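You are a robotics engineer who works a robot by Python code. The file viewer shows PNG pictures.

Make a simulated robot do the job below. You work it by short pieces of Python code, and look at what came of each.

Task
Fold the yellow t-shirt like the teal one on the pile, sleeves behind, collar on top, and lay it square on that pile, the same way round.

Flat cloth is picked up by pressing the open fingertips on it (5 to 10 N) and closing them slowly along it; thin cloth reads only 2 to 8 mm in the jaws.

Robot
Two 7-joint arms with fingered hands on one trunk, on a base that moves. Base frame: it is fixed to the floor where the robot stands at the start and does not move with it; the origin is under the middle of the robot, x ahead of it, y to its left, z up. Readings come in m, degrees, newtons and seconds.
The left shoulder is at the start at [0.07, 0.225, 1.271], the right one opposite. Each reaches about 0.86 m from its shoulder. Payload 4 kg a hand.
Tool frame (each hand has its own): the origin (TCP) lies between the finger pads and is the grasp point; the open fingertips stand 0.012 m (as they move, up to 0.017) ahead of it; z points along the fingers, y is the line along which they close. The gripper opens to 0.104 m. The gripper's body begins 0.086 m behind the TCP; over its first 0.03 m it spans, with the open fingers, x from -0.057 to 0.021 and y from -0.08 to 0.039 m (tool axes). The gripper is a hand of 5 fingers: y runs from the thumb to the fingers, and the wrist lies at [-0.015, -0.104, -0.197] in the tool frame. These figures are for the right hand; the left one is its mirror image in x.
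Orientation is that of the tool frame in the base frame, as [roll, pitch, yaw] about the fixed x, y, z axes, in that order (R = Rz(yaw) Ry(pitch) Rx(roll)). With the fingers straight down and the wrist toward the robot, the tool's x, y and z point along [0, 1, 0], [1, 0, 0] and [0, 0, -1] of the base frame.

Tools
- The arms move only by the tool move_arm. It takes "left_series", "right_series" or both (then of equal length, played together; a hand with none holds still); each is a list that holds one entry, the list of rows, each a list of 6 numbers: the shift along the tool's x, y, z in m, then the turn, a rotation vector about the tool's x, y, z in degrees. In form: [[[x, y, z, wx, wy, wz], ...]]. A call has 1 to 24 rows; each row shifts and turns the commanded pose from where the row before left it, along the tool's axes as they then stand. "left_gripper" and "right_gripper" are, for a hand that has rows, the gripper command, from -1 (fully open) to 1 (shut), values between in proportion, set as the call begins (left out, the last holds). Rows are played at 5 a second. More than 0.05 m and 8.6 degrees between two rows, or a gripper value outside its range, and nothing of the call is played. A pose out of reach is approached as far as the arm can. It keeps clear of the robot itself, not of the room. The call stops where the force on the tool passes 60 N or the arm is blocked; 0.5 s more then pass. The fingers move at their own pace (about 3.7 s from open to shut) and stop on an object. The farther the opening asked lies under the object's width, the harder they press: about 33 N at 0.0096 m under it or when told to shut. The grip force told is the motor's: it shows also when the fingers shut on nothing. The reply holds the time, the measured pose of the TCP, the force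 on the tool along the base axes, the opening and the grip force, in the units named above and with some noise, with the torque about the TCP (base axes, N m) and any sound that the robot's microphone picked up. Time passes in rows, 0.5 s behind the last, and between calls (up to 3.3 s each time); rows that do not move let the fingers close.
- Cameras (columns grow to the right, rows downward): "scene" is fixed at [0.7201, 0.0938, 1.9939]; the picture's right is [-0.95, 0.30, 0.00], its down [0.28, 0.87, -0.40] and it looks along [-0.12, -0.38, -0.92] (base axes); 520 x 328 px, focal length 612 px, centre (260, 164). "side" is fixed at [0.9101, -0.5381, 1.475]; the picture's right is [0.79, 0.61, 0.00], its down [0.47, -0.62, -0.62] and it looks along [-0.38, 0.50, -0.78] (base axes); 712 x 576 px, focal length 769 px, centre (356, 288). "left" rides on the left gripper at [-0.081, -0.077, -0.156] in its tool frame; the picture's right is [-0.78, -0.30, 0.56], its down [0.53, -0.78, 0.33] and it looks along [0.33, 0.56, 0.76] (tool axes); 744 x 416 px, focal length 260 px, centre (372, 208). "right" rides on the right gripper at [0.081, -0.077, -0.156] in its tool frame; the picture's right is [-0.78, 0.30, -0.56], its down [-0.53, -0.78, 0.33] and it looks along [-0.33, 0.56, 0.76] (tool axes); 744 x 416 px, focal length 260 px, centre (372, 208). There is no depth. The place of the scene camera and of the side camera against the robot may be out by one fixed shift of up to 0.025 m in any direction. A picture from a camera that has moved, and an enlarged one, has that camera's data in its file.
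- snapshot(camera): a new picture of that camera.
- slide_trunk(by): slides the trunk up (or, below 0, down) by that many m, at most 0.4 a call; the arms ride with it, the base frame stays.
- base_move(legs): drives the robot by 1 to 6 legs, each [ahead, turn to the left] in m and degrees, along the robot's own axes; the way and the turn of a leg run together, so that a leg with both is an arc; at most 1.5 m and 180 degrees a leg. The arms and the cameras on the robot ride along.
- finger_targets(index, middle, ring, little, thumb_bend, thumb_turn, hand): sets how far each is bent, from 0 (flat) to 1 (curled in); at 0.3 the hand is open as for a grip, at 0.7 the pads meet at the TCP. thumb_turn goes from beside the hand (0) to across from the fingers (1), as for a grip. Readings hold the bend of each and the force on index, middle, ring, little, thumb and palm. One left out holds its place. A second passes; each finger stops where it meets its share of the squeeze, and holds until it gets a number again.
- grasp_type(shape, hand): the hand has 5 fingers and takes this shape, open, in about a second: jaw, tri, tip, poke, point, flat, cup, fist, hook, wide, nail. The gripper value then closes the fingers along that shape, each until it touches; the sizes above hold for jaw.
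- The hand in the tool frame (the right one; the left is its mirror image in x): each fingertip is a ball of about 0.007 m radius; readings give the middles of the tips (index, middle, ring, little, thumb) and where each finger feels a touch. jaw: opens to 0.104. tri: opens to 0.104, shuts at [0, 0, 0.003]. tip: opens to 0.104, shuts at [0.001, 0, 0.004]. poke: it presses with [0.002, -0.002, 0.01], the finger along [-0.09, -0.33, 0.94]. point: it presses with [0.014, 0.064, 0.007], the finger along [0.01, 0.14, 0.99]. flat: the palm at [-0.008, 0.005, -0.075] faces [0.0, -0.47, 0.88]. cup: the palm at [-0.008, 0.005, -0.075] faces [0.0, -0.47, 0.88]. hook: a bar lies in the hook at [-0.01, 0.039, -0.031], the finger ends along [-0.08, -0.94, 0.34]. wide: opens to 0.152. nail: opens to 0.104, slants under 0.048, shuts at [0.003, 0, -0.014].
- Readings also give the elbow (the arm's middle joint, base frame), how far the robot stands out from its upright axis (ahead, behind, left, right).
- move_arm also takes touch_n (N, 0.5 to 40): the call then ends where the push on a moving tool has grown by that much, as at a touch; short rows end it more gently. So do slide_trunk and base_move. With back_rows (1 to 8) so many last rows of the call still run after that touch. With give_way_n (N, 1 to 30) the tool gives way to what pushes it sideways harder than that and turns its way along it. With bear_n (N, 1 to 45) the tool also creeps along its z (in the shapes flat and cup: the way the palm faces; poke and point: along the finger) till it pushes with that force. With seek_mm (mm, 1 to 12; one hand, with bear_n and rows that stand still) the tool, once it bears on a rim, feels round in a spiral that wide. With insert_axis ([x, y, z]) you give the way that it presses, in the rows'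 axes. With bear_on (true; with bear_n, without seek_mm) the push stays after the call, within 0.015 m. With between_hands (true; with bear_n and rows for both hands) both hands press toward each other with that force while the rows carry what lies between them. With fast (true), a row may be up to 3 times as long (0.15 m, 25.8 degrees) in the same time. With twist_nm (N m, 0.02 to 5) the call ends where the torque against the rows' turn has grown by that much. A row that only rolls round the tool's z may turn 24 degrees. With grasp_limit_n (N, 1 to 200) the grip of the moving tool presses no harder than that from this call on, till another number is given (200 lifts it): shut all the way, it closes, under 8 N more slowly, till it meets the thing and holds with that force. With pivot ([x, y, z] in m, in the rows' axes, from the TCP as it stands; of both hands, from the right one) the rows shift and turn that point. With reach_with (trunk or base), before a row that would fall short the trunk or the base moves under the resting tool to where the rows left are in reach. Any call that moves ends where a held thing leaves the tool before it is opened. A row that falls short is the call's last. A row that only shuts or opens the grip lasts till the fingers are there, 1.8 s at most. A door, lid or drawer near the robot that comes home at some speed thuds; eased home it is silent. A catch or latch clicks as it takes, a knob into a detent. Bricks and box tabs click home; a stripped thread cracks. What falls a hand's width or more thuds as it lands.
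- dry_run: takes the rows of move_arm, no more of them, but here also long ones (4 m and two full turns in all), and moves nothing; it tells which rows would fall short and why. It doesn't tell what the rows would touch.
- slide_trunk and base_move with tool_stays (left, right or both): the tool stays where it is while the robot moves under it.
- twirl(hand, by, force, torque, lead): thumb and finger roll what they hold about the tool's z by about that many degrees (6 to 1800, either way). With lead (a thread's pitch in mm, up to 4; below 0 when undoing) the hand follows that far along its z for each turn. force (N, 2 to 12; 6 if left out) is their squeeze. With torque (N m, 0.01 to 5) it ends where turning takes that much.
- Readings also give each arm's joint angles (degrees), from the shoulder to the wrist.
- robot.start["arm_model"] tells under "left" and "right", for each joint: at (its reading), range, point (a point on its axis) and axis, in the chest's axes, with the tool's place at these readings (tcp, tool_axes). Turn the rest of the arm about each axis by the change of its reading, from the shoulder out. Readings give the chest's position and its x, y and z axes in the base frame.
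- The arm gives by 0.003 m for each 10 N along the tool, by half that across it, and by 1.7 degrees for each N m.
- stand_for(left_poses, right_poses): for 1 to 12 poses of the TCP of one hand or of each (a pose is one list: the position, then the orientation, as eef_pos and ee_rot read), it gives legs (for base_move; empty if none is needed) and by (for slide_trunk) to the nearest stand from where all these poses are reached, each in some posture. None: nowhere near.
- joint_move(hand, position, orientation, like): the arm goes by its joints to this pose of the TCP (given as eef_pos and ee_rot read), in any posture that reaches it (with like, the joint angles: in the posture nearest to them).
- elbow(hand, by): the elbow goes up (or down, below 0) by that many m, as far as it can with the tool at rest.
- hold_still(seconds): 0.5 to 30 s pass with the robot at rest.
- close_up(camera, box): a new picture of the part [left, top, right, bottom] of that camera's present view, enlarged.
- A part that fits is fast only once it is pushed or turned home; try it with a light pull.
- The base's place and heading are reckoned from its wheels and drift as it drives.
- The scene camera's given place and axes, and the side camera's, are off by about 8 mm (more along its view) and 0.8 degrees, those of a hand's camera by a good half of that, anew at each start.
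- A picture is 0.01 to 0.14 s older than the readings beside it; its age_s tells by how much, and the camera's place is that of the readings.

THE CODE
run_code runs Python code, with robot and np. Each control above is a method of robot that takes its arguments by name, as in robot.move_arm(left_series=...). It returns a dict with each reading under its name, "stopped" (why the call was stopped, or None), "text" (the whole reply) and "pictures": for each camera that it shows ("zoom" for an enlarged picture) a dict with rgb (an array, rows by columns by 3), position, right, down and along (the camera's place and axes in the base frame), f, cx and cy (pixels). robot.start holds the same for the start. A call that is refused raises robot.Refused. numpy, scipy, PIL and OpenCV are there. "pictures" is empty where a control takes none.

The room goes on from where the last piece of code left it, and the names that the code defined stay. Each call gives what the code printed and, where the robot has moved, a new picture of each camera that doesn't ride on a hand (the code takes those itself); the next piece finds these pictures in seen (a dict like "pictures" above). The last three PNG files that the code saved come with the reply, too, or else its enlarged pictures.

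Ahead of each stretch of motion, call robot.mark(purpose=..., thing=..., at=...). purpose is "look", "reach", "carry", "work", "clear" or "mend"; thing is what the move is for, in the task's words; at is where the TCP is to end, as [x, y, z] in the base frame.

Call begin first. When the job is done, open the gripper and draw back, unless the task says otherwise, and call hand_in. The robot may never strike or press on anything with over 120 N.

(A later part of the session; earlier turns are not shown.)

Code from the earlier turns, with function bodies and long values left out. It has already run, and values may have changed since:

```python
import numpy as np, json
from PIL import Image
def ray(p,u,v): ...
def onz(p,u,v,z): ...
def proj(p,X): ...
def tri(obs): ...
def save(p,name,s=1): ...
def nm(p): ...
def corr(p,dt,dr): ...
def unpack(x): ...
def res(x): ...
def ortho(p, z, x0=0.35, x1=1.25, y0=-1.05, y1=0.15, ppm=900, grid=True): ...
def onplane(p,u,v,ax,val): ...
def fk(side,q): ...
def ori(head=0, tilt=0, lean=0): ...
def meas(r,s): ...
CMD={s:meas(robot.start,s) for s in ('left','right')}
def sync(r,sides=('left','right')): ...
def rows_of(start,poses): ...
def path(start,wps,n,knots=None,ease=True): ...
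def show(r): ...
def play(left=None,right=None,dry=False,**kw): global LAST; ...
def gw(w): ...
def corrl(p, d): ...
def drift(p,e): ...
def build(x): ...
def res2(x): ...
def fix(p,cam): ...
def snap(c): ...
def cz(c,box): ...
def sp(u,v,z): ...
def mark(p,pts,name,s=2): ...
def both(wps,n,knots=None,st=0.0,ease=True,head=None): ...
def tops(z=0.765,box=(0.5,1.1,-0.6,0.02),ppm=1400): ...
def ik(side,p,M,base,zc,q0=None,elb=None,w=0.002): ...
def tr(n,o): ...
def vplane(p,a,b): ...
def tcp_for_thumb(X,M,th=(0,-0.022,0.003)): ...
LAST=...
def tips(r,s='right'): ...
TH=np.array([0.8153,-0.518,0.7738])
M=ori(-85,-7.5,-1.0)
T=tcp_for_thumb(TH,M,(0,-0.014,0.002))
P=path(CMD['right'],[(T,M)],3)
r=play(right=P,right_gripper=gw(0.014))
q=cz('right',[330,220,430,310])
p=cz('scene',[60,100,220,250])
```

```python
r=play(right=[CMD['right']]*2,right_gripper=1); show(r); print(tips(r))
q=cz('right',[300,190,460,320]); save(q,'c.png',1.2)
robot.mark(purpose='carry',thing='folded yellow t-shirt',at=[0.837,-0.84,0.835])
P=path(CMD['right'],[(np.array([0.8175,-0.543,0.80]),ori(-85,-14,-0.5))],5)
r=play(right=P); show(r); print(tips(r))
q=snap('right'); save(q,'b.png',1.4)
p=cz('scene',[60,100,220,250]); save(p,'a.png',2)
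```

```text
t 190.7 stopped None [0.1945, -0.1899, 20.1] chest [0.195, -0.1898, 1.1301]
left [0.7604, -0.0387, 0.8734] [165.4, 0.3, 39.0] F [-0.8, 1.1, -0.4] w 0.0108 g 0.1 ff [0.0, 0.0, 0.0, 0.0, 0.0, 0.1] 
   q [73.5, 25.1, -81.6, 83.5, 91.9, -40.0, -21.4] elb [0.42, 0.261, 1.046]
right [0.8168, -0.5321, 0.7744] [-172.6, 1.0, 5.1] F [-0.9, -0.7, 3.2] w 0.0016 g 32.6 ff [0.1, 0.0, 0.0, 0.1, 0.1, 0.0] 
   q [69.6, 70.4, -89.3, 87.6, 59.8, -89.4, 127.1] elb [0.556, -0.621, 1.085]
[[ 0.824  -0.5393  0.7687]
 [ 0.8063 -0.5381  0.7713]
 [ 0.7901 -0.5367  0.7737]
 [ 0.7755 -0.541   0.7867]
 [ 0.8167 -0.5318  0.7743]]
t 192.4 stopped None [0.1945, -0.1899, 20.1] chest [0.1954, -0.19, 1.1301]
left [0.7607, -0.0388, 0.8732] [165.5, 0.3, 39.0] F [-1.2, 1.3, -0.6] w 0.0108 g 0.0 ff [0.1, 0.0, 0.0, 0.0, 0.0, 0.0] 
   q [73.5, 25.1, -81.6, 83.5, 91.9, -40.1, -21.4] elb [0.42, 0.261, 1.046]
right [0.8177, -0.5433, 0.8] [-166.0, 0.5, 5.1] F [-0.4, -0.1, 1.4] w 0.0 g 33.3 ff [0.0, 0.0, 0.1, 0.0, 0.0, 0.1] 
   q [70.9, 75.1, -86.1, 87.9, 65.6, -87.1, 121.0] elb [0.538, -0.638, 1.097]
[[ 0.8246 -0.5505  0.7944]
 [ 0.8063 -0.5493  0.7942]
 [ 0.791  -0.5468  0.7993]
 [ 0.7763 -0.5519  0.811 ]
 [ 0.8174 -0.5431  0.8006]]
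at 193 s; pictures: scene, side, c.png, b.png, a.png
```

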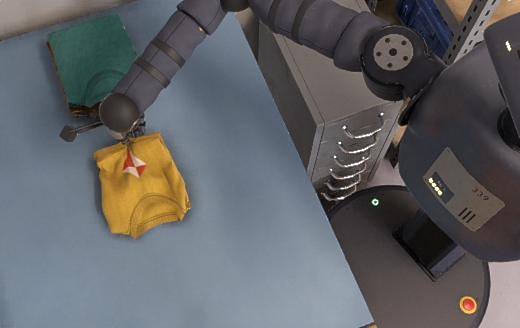

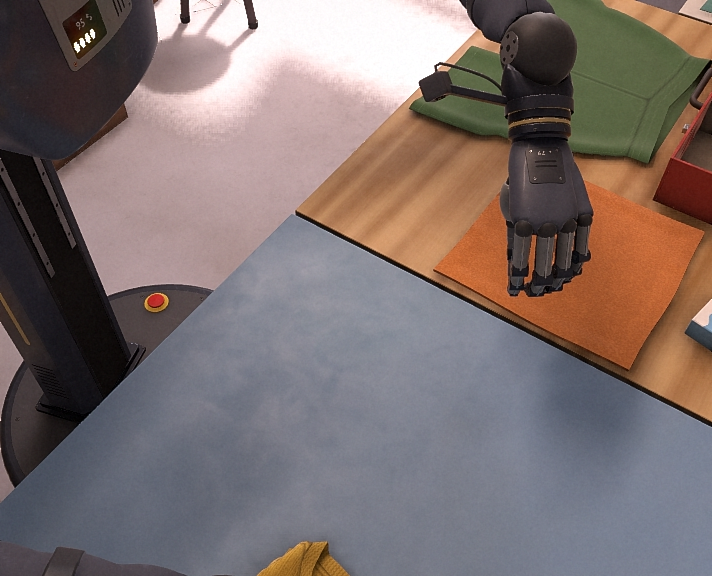

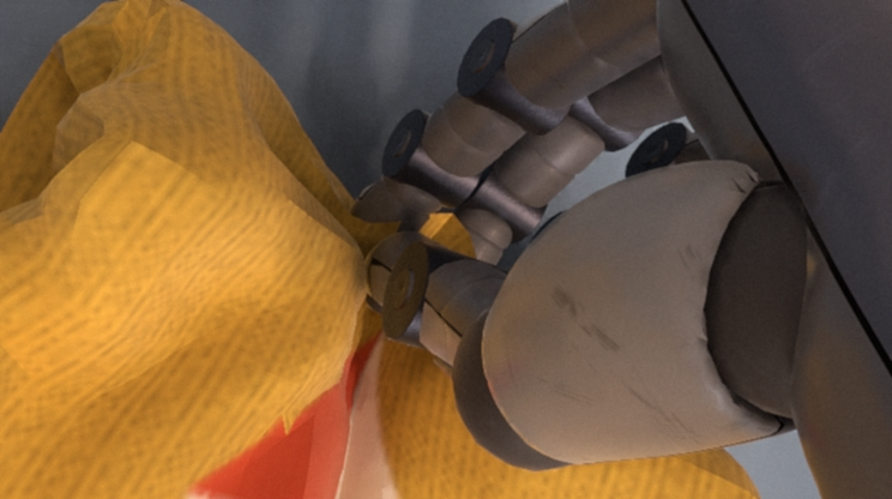

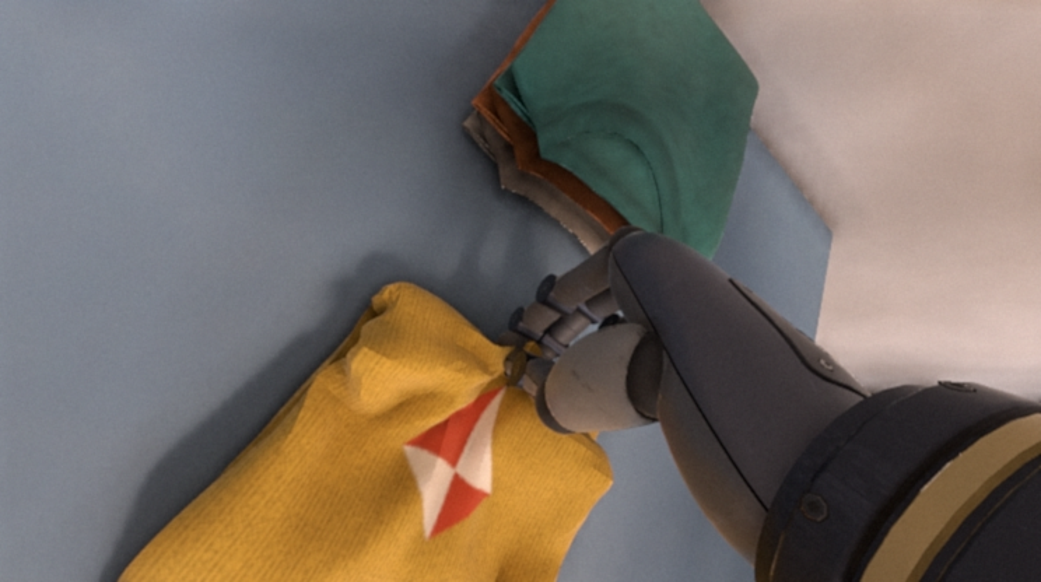

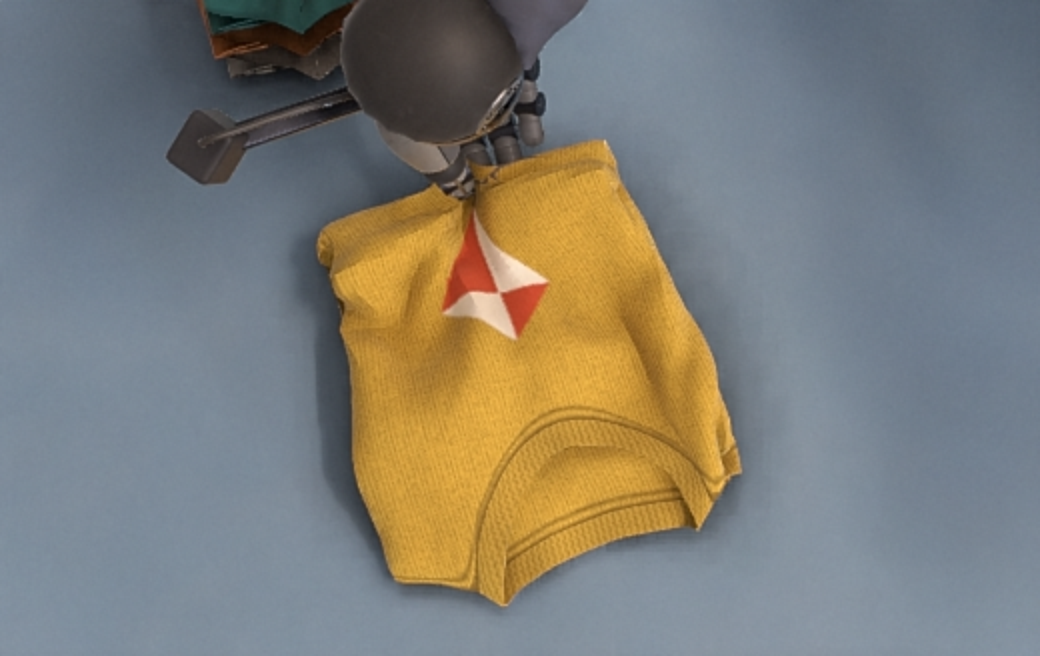

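```python
P=path(CMD['right'],[(np.array([0.8195,-0.567,0.838]),ori(-85,-18,0)),(np.array([0.823,-0.612,0.866]),ori(-85,-20,0))],10)
d=play(right=P,dry=True)
r=play(right=P); show(r); print(tips(r))
q=snap('right'); save(q,'b.png',1.4)
p=cz('scene',[30,60,220,240]); save(p,'a.png',2)
```

```text
right_series max step 0.012 1.0
every row is in reach
right 
t 195.9 stopped None [0.1945, -0.1899, 20.1] chest [0.1955, -0.1899, 1.1301]
left [0.7607, -0.0388, 0.8731] [165.5, 0.3, 39.0] F [-0.6, 1.1, -1.1] w 0.0108 g 0.0 ff [0.0, 0.1, 0.1, 0.0, 0.0, 0.1] 
   q [73.5, 25.1, -81.6, 83.5, 91.9, -40.0, -21.4] elb [0.42, 0.261, 1.046]
right [0.8231, -0.6116, 0.8655] [-160.1, -0.1, 5.0] F [-0.8, 2.7, 1.3] w 0.0 g 33.5 ff [0.0, 0.1, 0.0, 0.1, 0.1, 0.0] 
   q [74.7, 82.6, -80.2, 81.4, 72.2, -88.5, 104.7] elb [0.506, -0.662, 1.117]
[[ 0.8307 -0.6191  0.8576]
 [ 0.8156 -0.6181  0.8588]
 [ 0.7963 -0.6138  0.8641]
 [ 0.7817 -0.6212  0.8755]
 [ 0.8242 -0.6117  0.8654]]
at 196 s; pictures: scene, side, b.png, a.png
```

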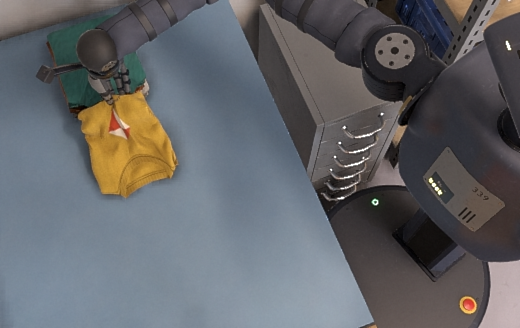

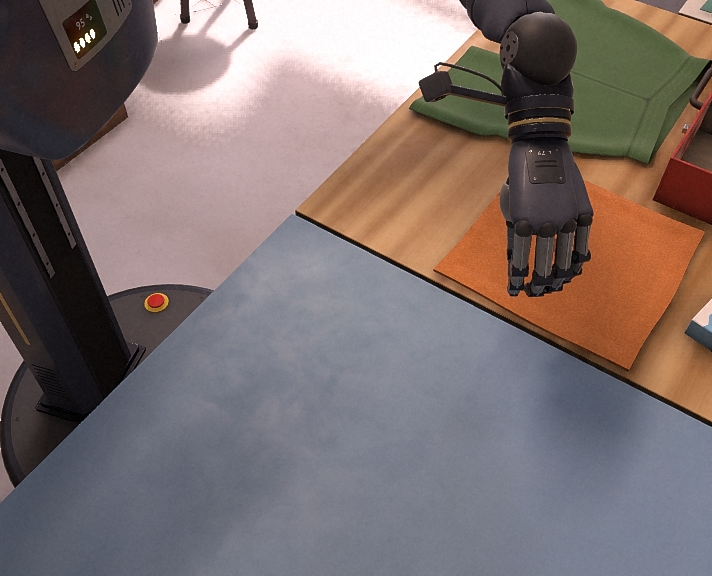

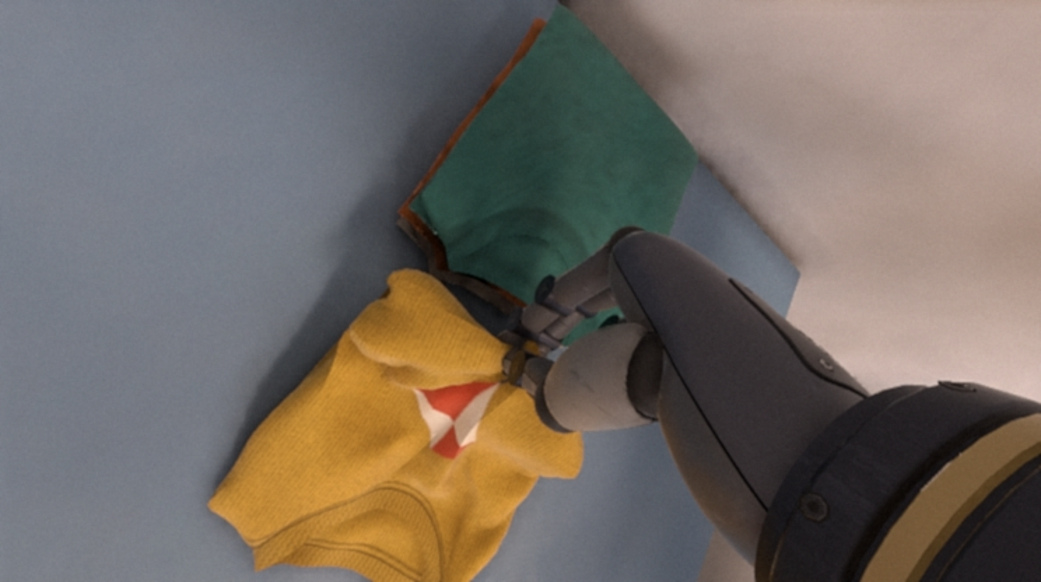

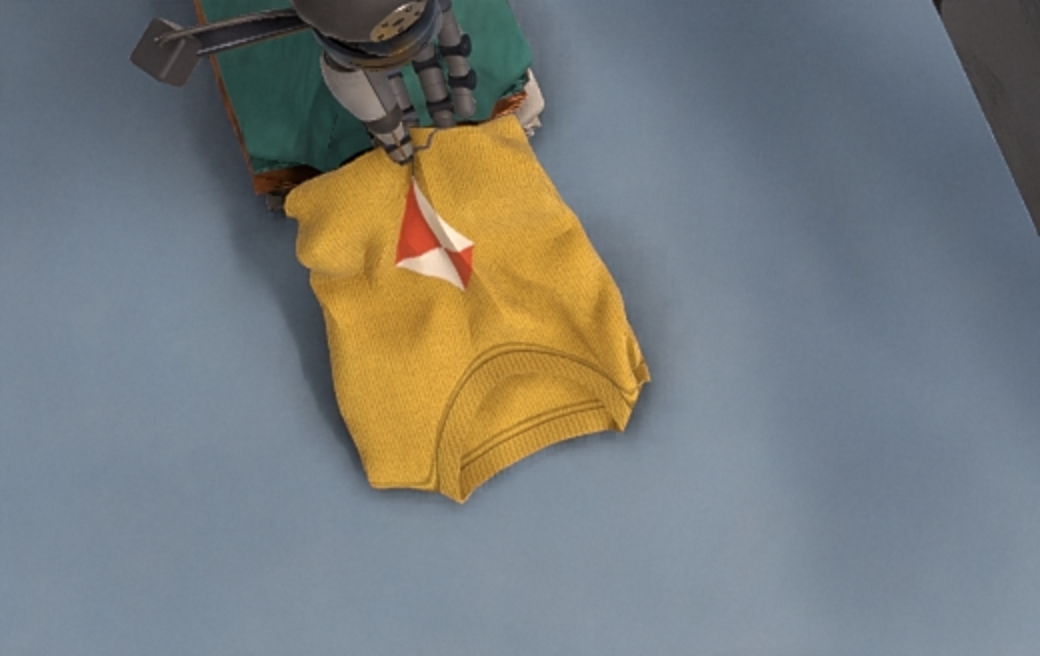

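```python
print(tri([(q,400/1.4,275/1.4),(p,290/2,200/2)]), tri([(q,210/1.4,503/1.4),(p,370/2,485/2)]), tri([(q,257/1.4,570/1.4),(p,463/2,502/2)]))
P=path(CMD['right'],[(np.array([0.828,-0.665,0.876]),ori(-85,-18,0.5)),(np.array([0.8335,-0.73,0.872]),ori(-85,-14,1.5))],12)
d=play(right=P,dry=True)
r=play(right=P); show(r); print(tips(r))
q=snap('right'); save(q,'b.png',1.4)
p=cz('scene',[20,20,210,200]); save(p,'a.png',2)
```

```text
(array([ 0.89499055, -0.61514945,  0.83152362]), [array([3.2, 1. ]), array([-1.8,  1.2])]) (array([ 0.89663026, -0.4544256 ,  0.76691978]), [array([2. , 0.4]), array([-1.2,  0.5])]) (array([ 0.84926469, -0.42959623,  0.75986368]), [array([3.6, 0.3]), array([-2.1,  1.3])])
right_series max step 0.012 0.8
every row is in reach
right 
t 202.7 stopped None [0.1945, -0.1899, 20.1] chest [0.1954, -0.1901, 1.1301]
left [0.7606, -0.0389, 0.8732] [165.5, 0.3, 39.0] F [-0.3, 1.4, -0.7] w 0.0108 g 0.1 ff [0.1, 0.0, 0.0, 0.0, 0.1, 0.0] 
   q [73.5, 25.1, -81.6, 83.5, 91.9, -40.0, -21.4] elb [0.42, 0.261, 1.046]
right [0.8342, -0.7294, 0.8714] [-166.1, -1.6, 5.0] F [-0.4, 1.7, 0.6] w 0.0 g 33.1 ff [0.0, 0.0, 0.1, 0.1, 0.0, 0.0] 
   q [73.0, 83.9, -78.4, 65.6, 67.4, -82.0, 89.6] elb [0.499, -0.665, 1.118]
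[[ 0.842  -0.7376  0.8646]
 [ 0.8267 -0.7359  0.8646]
 [ 0.8074 -0.7317  0.8693]
 [ 0.7924 -0.738   0.8809]
 [ 0.8353 -0.7295  0.8714]]
at 203 s; pictures: scene, side, b.png, a.png
```

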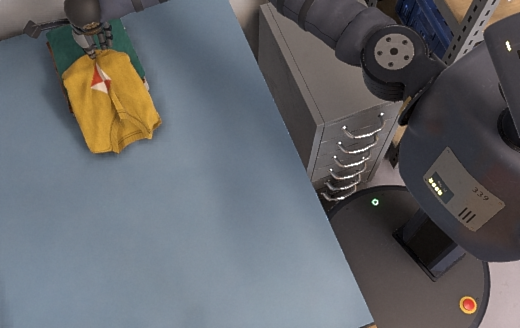

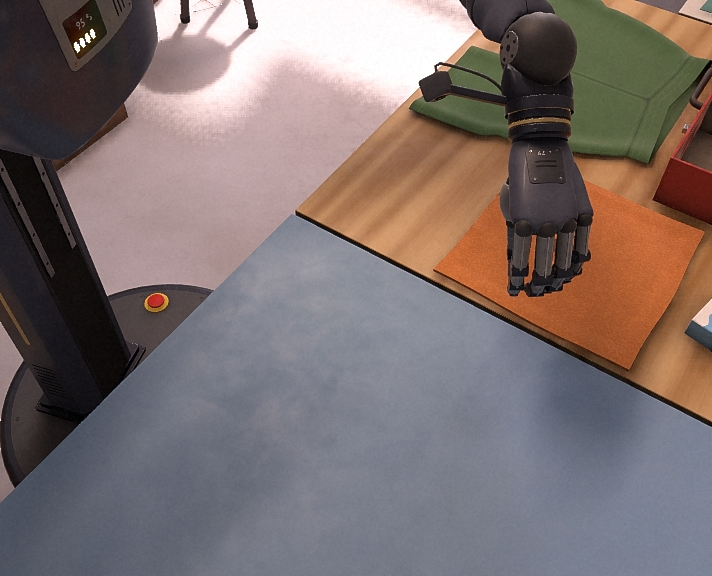

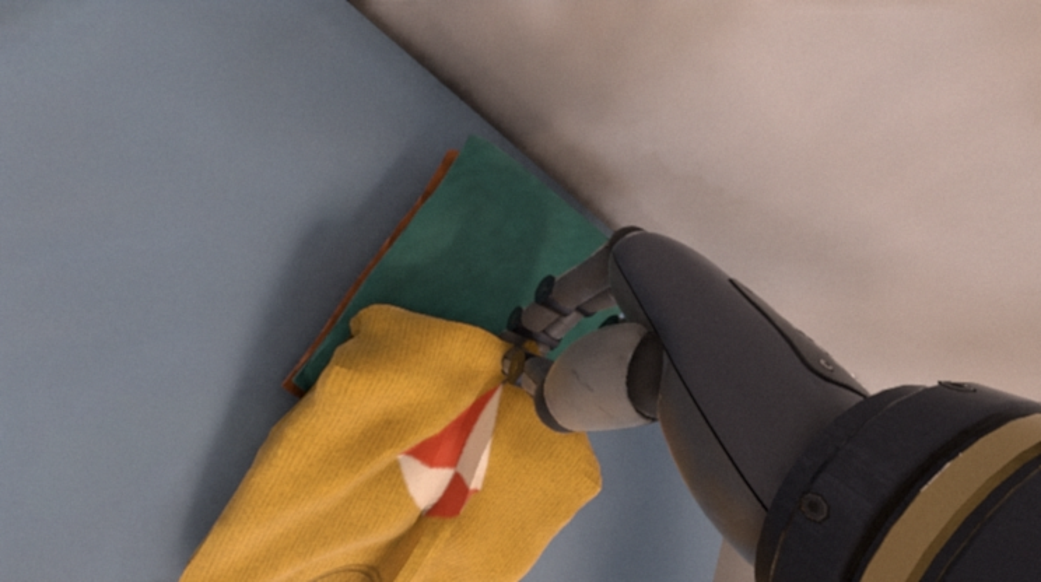

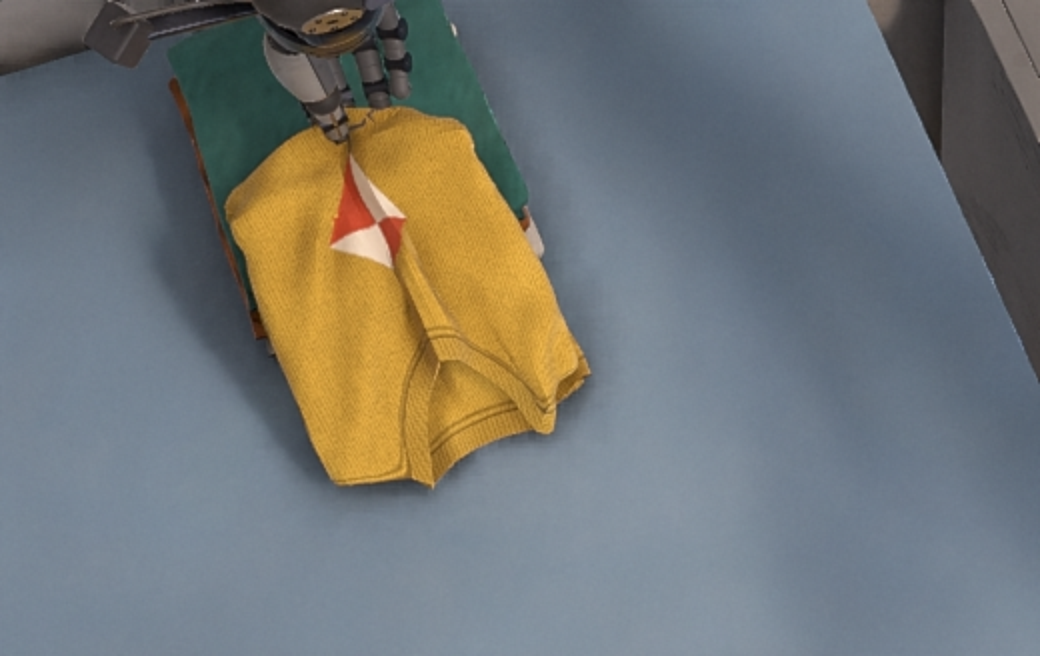

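```python
for uv in [(432,487),(548,432),(335,484),(590,375)]:
    print([onz(p,uv[0]/2,uv[1]/2,z).round(3) for z in (0.765,0.785)])
print(tri([(q,362/1.4,312/1.4),(p,228/2,205/2)]), tri([(q,598/1.4,470/1.4),(p,468/2,130/2)]))
print('teal corner', onz(p,167/2,45/2,0.81), onz(q,470/1.4,136/1.4,0.81))
Image.fromarray(ortho(p,0.81,0.68,1.0,-0.92,-0.45,2000)).save('a.png')
q2=cz('right',[100,150,450,416]); save(q2,'b.png',1.4)
```

```text
[array([ 0.84 , -0.535,  0.765]), array([ 0.838, -0.525,  0.785])]
[array([ 0.764, -0.55 ,  0.765]), array([ 0.764, -0.539,  0.785])]
[array([ 0.895, -0.555,  0.765]), array([ 0.892, -0.545,  0.785])]
[array([ 0.73 , -0.58 ,  0.765]), array([ 0.73 , -0.569,  0.785])]
(array([ 0.90910485, -0.70787928,  0.85149367]), [array([4.9, 2. ]), array([-2.6,  1.3])]) (array([ 0.75841694, -0.70658634,  0.86416035]), [array([ 1. , -0.3]), array([-0.2,  0.7])])
teal corner [ 0.92621802 -0.86739809  0.81      ] [ 0.93205168 -0.85666077  0.81      ]
at 203 s; pictures: a.png, b.png
```

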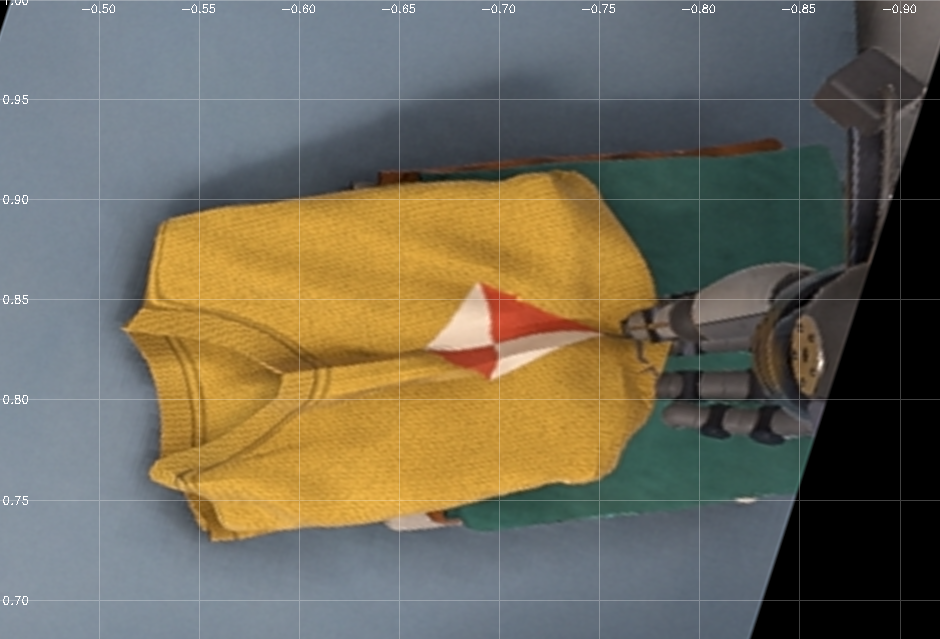

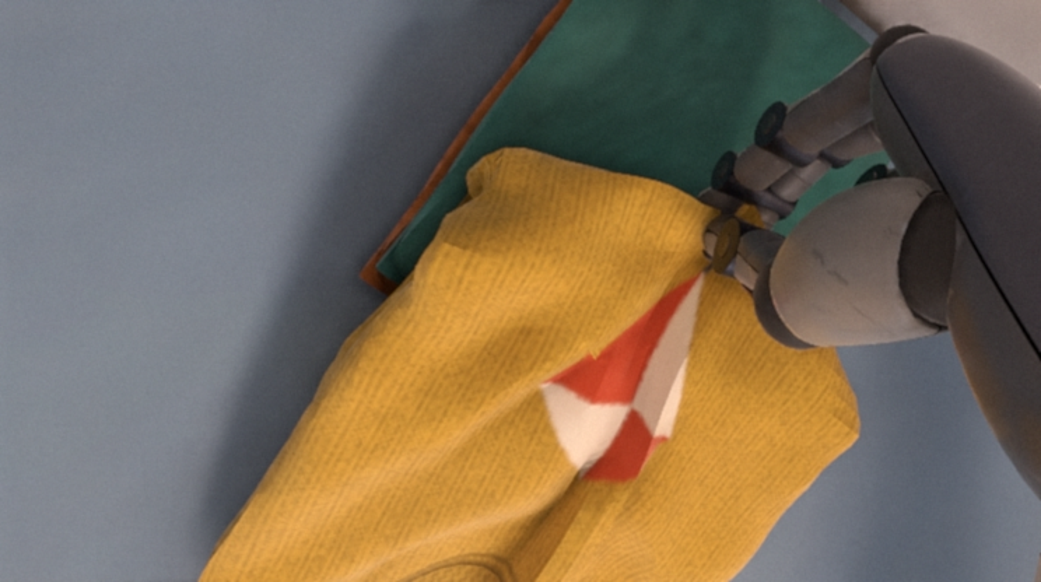

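```python
P=path(CMD['right'],[(np.array([0.838,-0.785,0.866]),ori(-85,-9,2.3)),(np.array([0.841,-0.835,0.852]),ori(-85,-3,3))],11)
d=play(right=P,dry=True)
r=play(right=P); show(r); print(tips(r))
q=snap('right'); save(q,'b.png',1.4)
p=cz('scene',[20,0,190,160]); save(p,'c.png',2)
Image.fromarray(ortho(p,0.82,0.68,1.0,-0.95,-0.5,2000)).save('a.png')
```

```text
right_series max step 0.012 1.4
every row is in reach
right 
t 205.6 stopped None [0.1945, -0.1899, 20.1] chest [0.1954, -0.19, 1.1305]
left [0.7606, -0.0388, 0.8731] [165.5, 0.3, 39.0] F [-0.7, 0.6, -1.4] w 0.0108 g 0.0 ff [0.0, 0.0, 0.0, 0.1, 0.1, 0.0] 
   q [73.4, 25.1, -81.6, 83.5, 91.9, -40.0, -21.4] elb [0.42, 0.261, 1.046]
right [0.8419, -0.834, 0.8515] [-176.9, -2.9, 5.0] F [-0.3, 1.7, 1.3] w 0.0 g 33.1 ff [0.0, 0.0, 0.0, 0.1, 0.1, 0.0] 
   q [72.7, 80.4, -85.1, 48.2, 62.3, -68.6, 82.6] elb [0.516, -0.655, 1.11]
[[ 0.8499 -0.8434  0.8466]
 [ 0.8346 -0.8416  0.8457]
 [ 0.8152 -0.8366  0.8488]
 [ 0.7997 -0.8405  0.8607]
 [ 0.843  -0.8341  0.8515]]
at 206 s; pictures: scene, side, b.png, c.png, a.png
```

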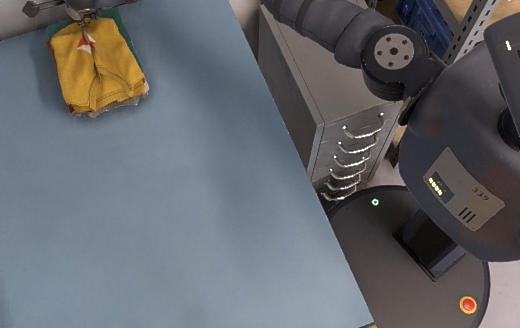

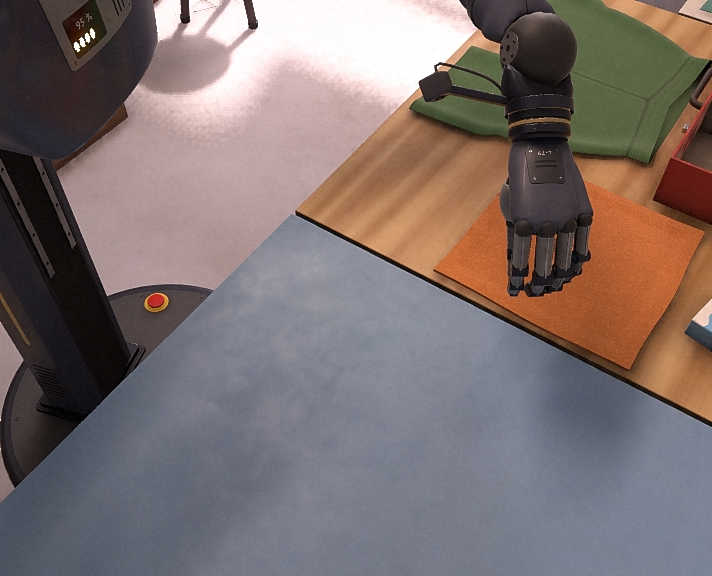

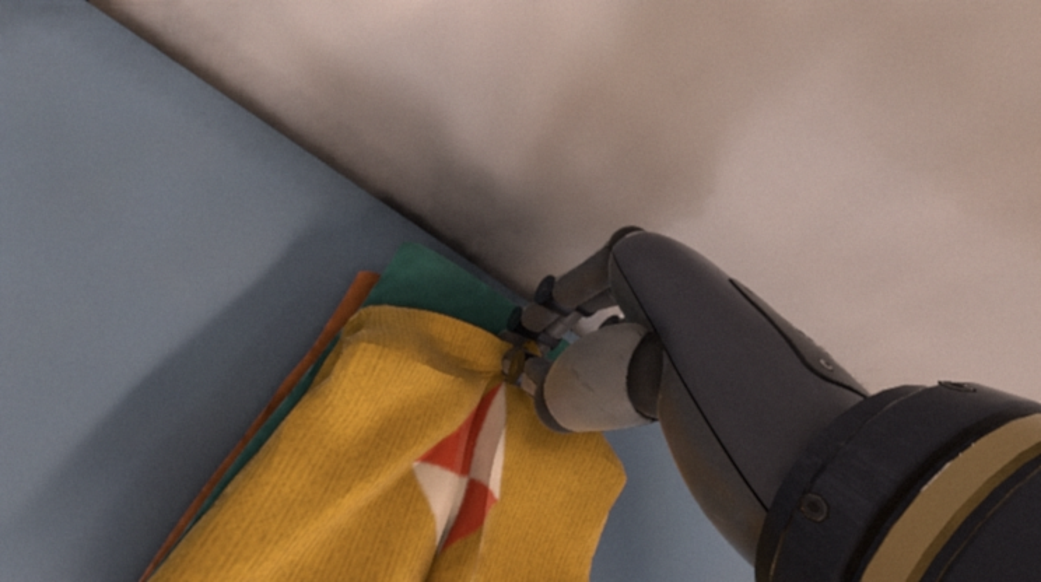

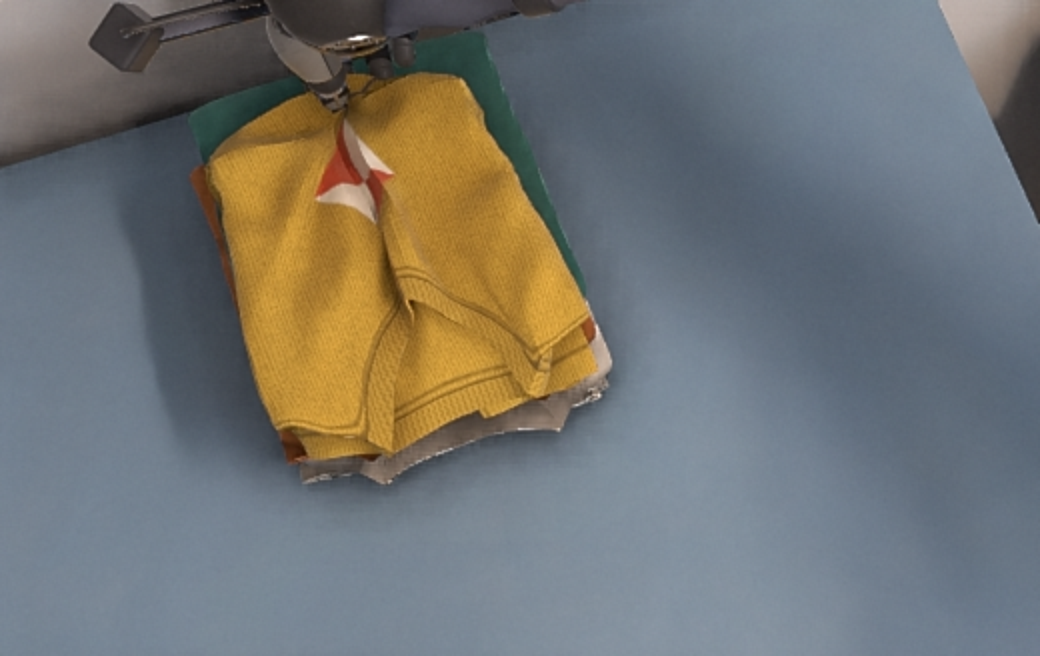

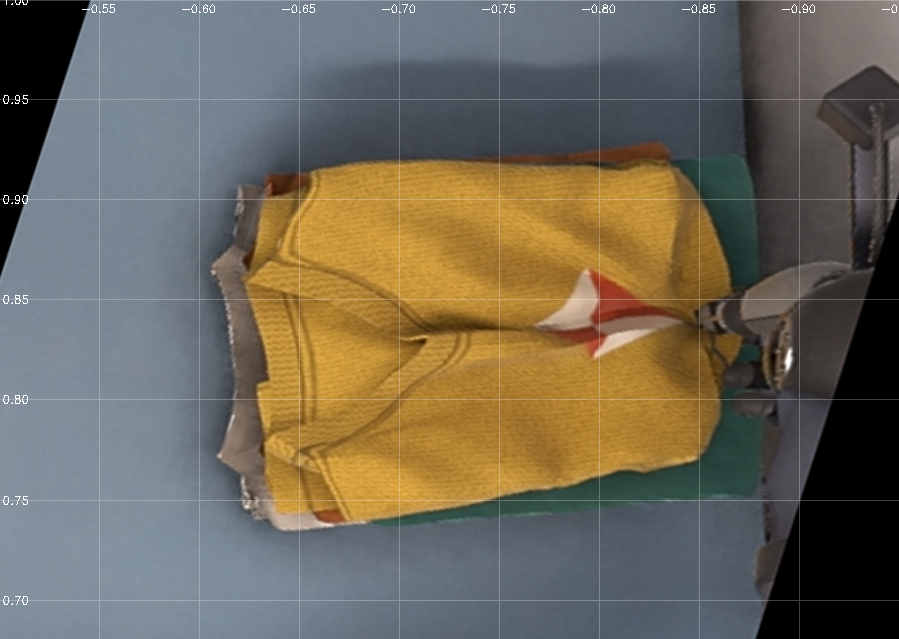

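```python
print('teal corners scene', onz(p,188/2,112/2,0.81).round(4), onz(p,485/2,31/2,0.81).round(4))
print('tri teal corner',tri([(q,408/1.4,241/1.4),(p,188/2,112/2)]))
print('tri brown corner',tri([(q,361/1.4,270/1.4),(p,191/2,169/2)]))
for uv in [(90,2),(300,143),(500,284)]:
    print('edge',onz(q,uv[0]/1.4,uv[1]/1.4,0.76).round(4))
print('yellow corner',tri([(q,362/1.4,310/1.4),(p,211/2,152/2)]),tri([(q,622/1.4,468/1.4),(p,462/2,78/2)]))
p2=cz('scene',[50,60,160,130]); save(p2,'a.png',2)
q2=cz('right',[200,120,480,320]); save(q2,'b.png',1.4)
```

```text
teal corners scene [ 0.9236 -0.8814  0.81  ] [ 0.7506 -0.8854  0.81  ]
tri teal corner (array([ 0.9234433 , -0.86552357,  0.82807931]), [array([3.6, 1.4]), array([-2.3,  1.3])])
tri brown corner (array([ 0.93302535, -0.84243242,  0.80984179]), [array([4.6, 2.9]), array([-3.6,  1. ])])
edge [ 1.1645 -0.907   0.76  ]
edge [ 1.0314 -0.9158  0.76  ]
edge [ 0.8533 -0.9219  0.76  ]
yellow corner (array([ 0.9141617 , -0.80879873,  0.86058648]), [array([9.9, 4.2]), array([-5.1,  2.2])]) (array([ 0.76967812, -0.8149155 ,  0.85942547]), [array([ 2.2, -1.4]), array([-0.2,  1.8])])
at 207 s; pictures: a.png, b.png
```

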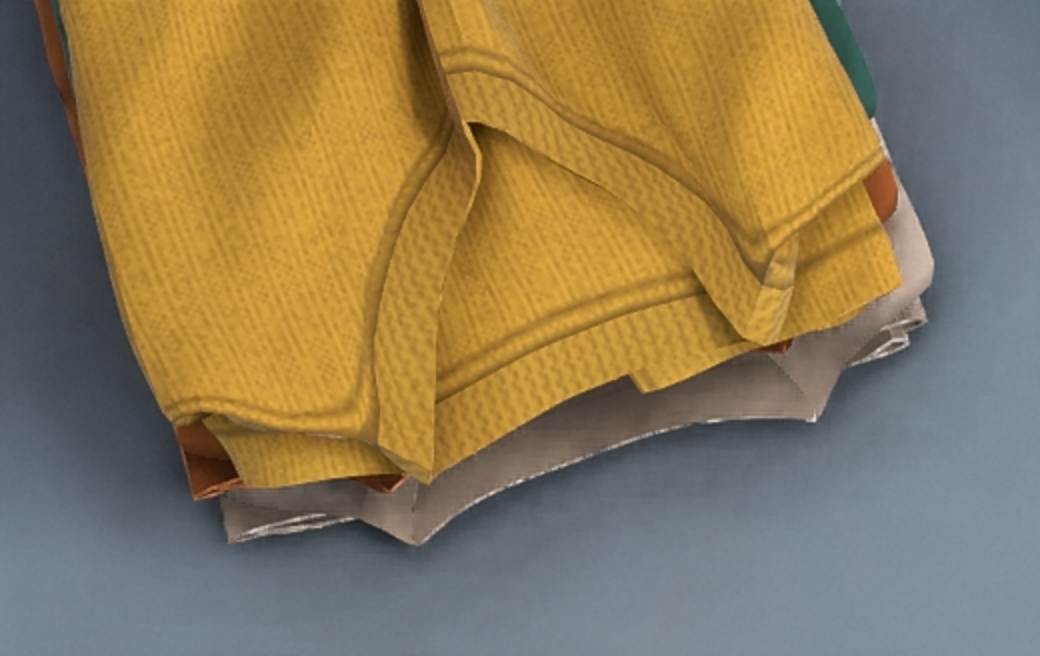

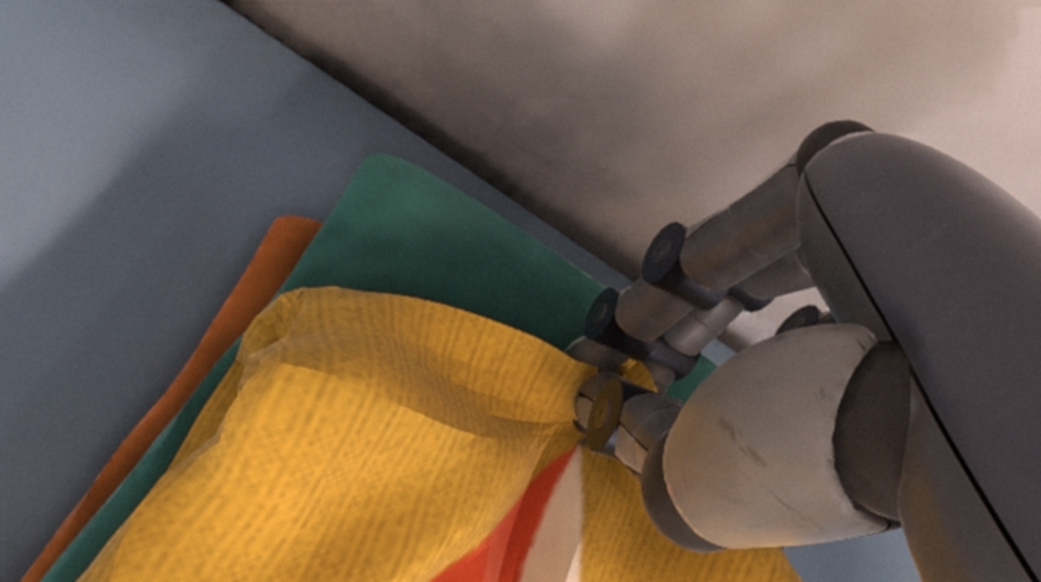

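```python
P=path(CMD['right'],[(np.array([0.840,-0.843,0.866]),ori(-85,1,3)),(np.array([0.840,-0.857,0.868]),ori(-85,5,3))],6)
d=play(right=P,dry=True)
if 'every row is in reach' in d['text']:
    r=play(right=P); show(r); print(tips(r))
    q=snap('right'); save(q,'b.png',1.4)
    p=cz('scene',[20,0,190,160]); save(p,'c.png',2)
    Image.fromarray(ortho(p,0.82,0.68,1.0,-0.95,-0.5,2000)).save('a.png')
```

```text
right_series max step 0.006 1.7
every row is in reach
right 
t 208.8 stopped None [0.1945, -0.1899, 20.1] chest [0.1954, -0.19, 1.1305]
left [0.7607, -0.0389, 0.8732] [165.5, 0.3, 39.0] F [-0.6, 0.5, -1.4] w 0.0108 g 0.1 ff [0.0, 0.0, 0.1, 0.0, 0.0, 0.0] 
   q [73.4, 25.1, -81.6, 83.5, 91.9, -40.0, -21.4] elb [0.42, 0.261, 1.046]
right [0.8407, -0.8562, 0.8679] [175.1, -3.0, 5.1] F [-0.2, 2.8, 0.4] w 0.0 g 32.6 ff [0.0, 0.0, 0.0, 0.0, 0.1, 0.0] 
   q [73.1, 81.5, -85.5, 50.9, 53.3, -68.7, 87.3] elb [0.51, -0.659, 1.112]
[[ 0.8487 -0.8662  0.8645]
 [ 0.8334 -0.8645  0.8631]
 [ 0.814  -0.859   0.8652]
 [ 0.7983 -0.8612  0.8773]
 [ 0.8418 -0.8563  0.868 ]]
at 209 s; pictures: scene, side, b.png, c.png, a.png
```

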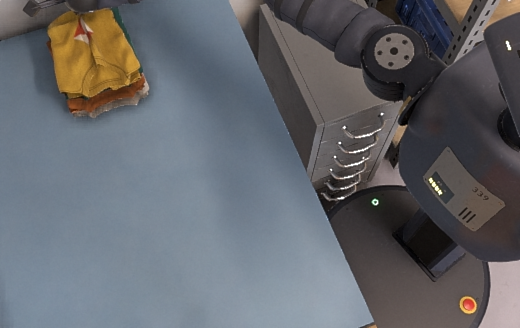

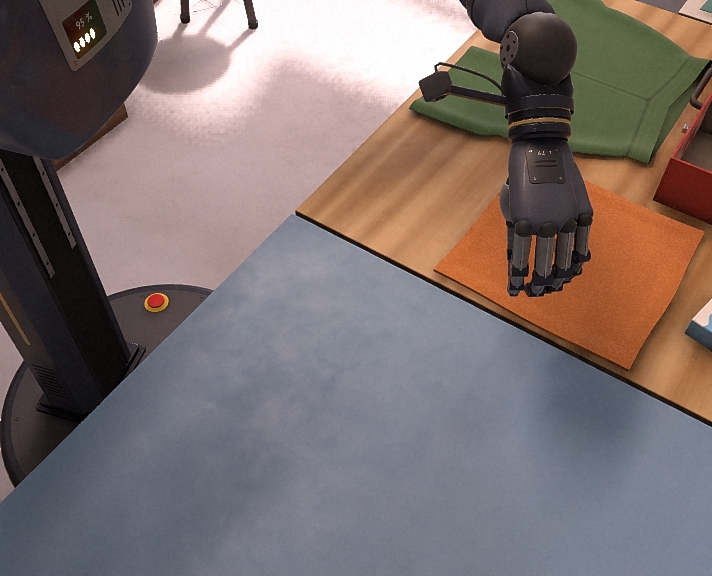

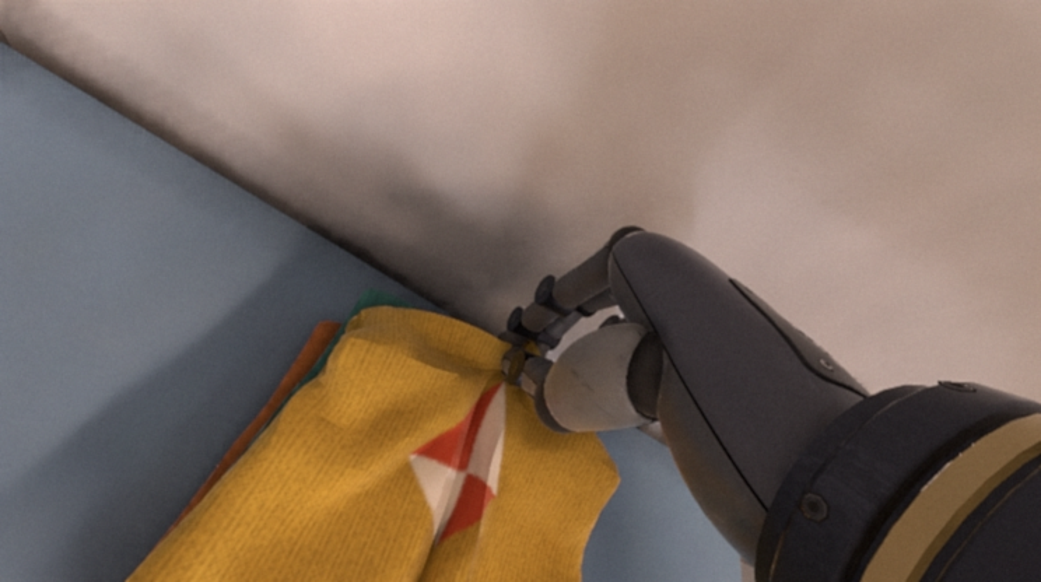

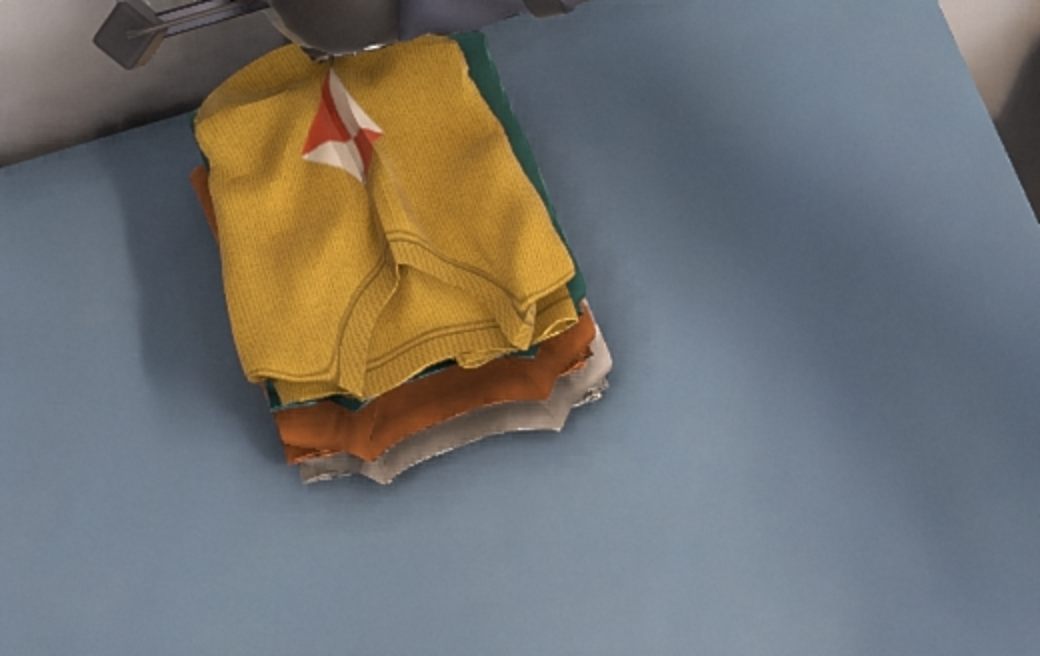

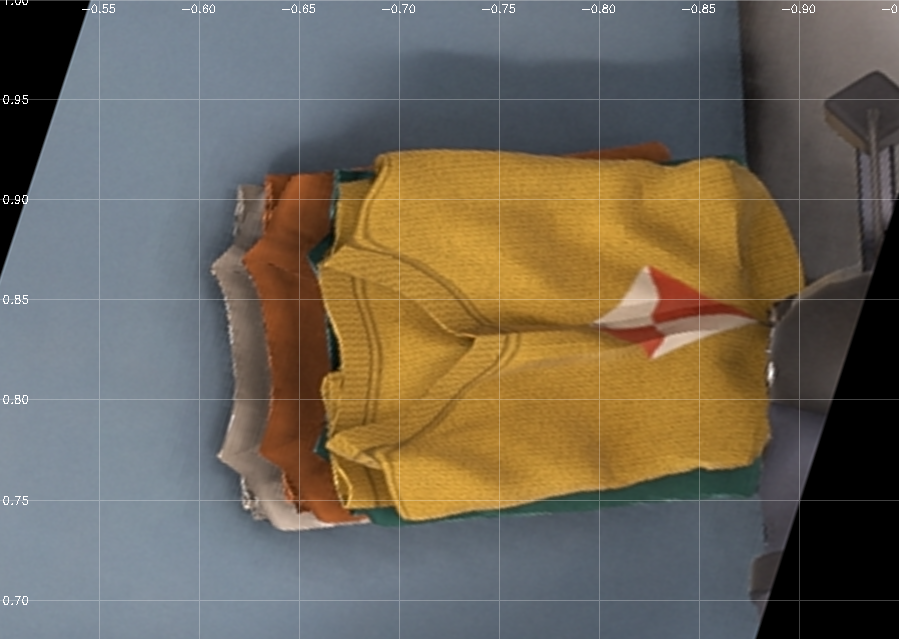

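```python
robot.mark(purpose='carry',thing='folded yellow t-shirt',at=[0.837,-0.867,0.833])
P=path(CMD['right'],[(np.array([0.838,-0.864,0.85]),ori(-85,6,3)),(np.array([0.8365,-0.868,0.833]),ori(-85,7,3))],6)
d=play(right=P,dry=True)
if 'every row is in reach' in d['text']:
    r=play(right=P); show(r); print(tips(r))
    q=snap('right'); save(q,'b.png',1.4)
    p=cz('scene',[20,0,190,160]); save(p,'c.png',2)
    Image.fromarray(ortho(p,0.82,0.68,1.0,-0.95,-0.5,2000)).save('a.png')
```

```text
right_series max step 0.008 0.4
every row is in reach
right 
t 210.9 stopped None [0.1945, -0.1899, 20.1] chest [0.1947, -0.1892, 1.1306]
left [0.7601, -0.0382, 0.8735] [165.4, 0.3, 39.0] F [-0.7, 0.2, -1.1] w 0.0108 g 0.0 ff [0.0, 0.1, 0.0, 0.0, 0.0, 0.0] 
   q [73.4, 25.1, -81.6, 83.5, 91.9, -40.0, -21.4] elb [0.42, 0.261, 1.046]
right [0.8363, -0.8673, 0.835] [173.0, -3.0, 5.2] F [1.2, 0.6, 4.1] w 0.0 g 33.5 ff [0.0, 1.1, 0.1, 0.1, 0.1, 0.1] 
   q [67.8, 79.9, -87.2, 48.1, 53.7, -63.1, 90.8] elb [0.515, -0.655, 1.102]
[[ 0.8443 -0.8774  0.832 ]
 [ 0.8291 -0.8757  0.8305]
 [ 0.8097 -0.8702  0.8323]
 [ 0.7939 -0.8719  0.8445]
 [ 0.8374 -0.8674  0.8351]]
at 211 s; pictures: scene, side, b.png, c.png, a.png
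```

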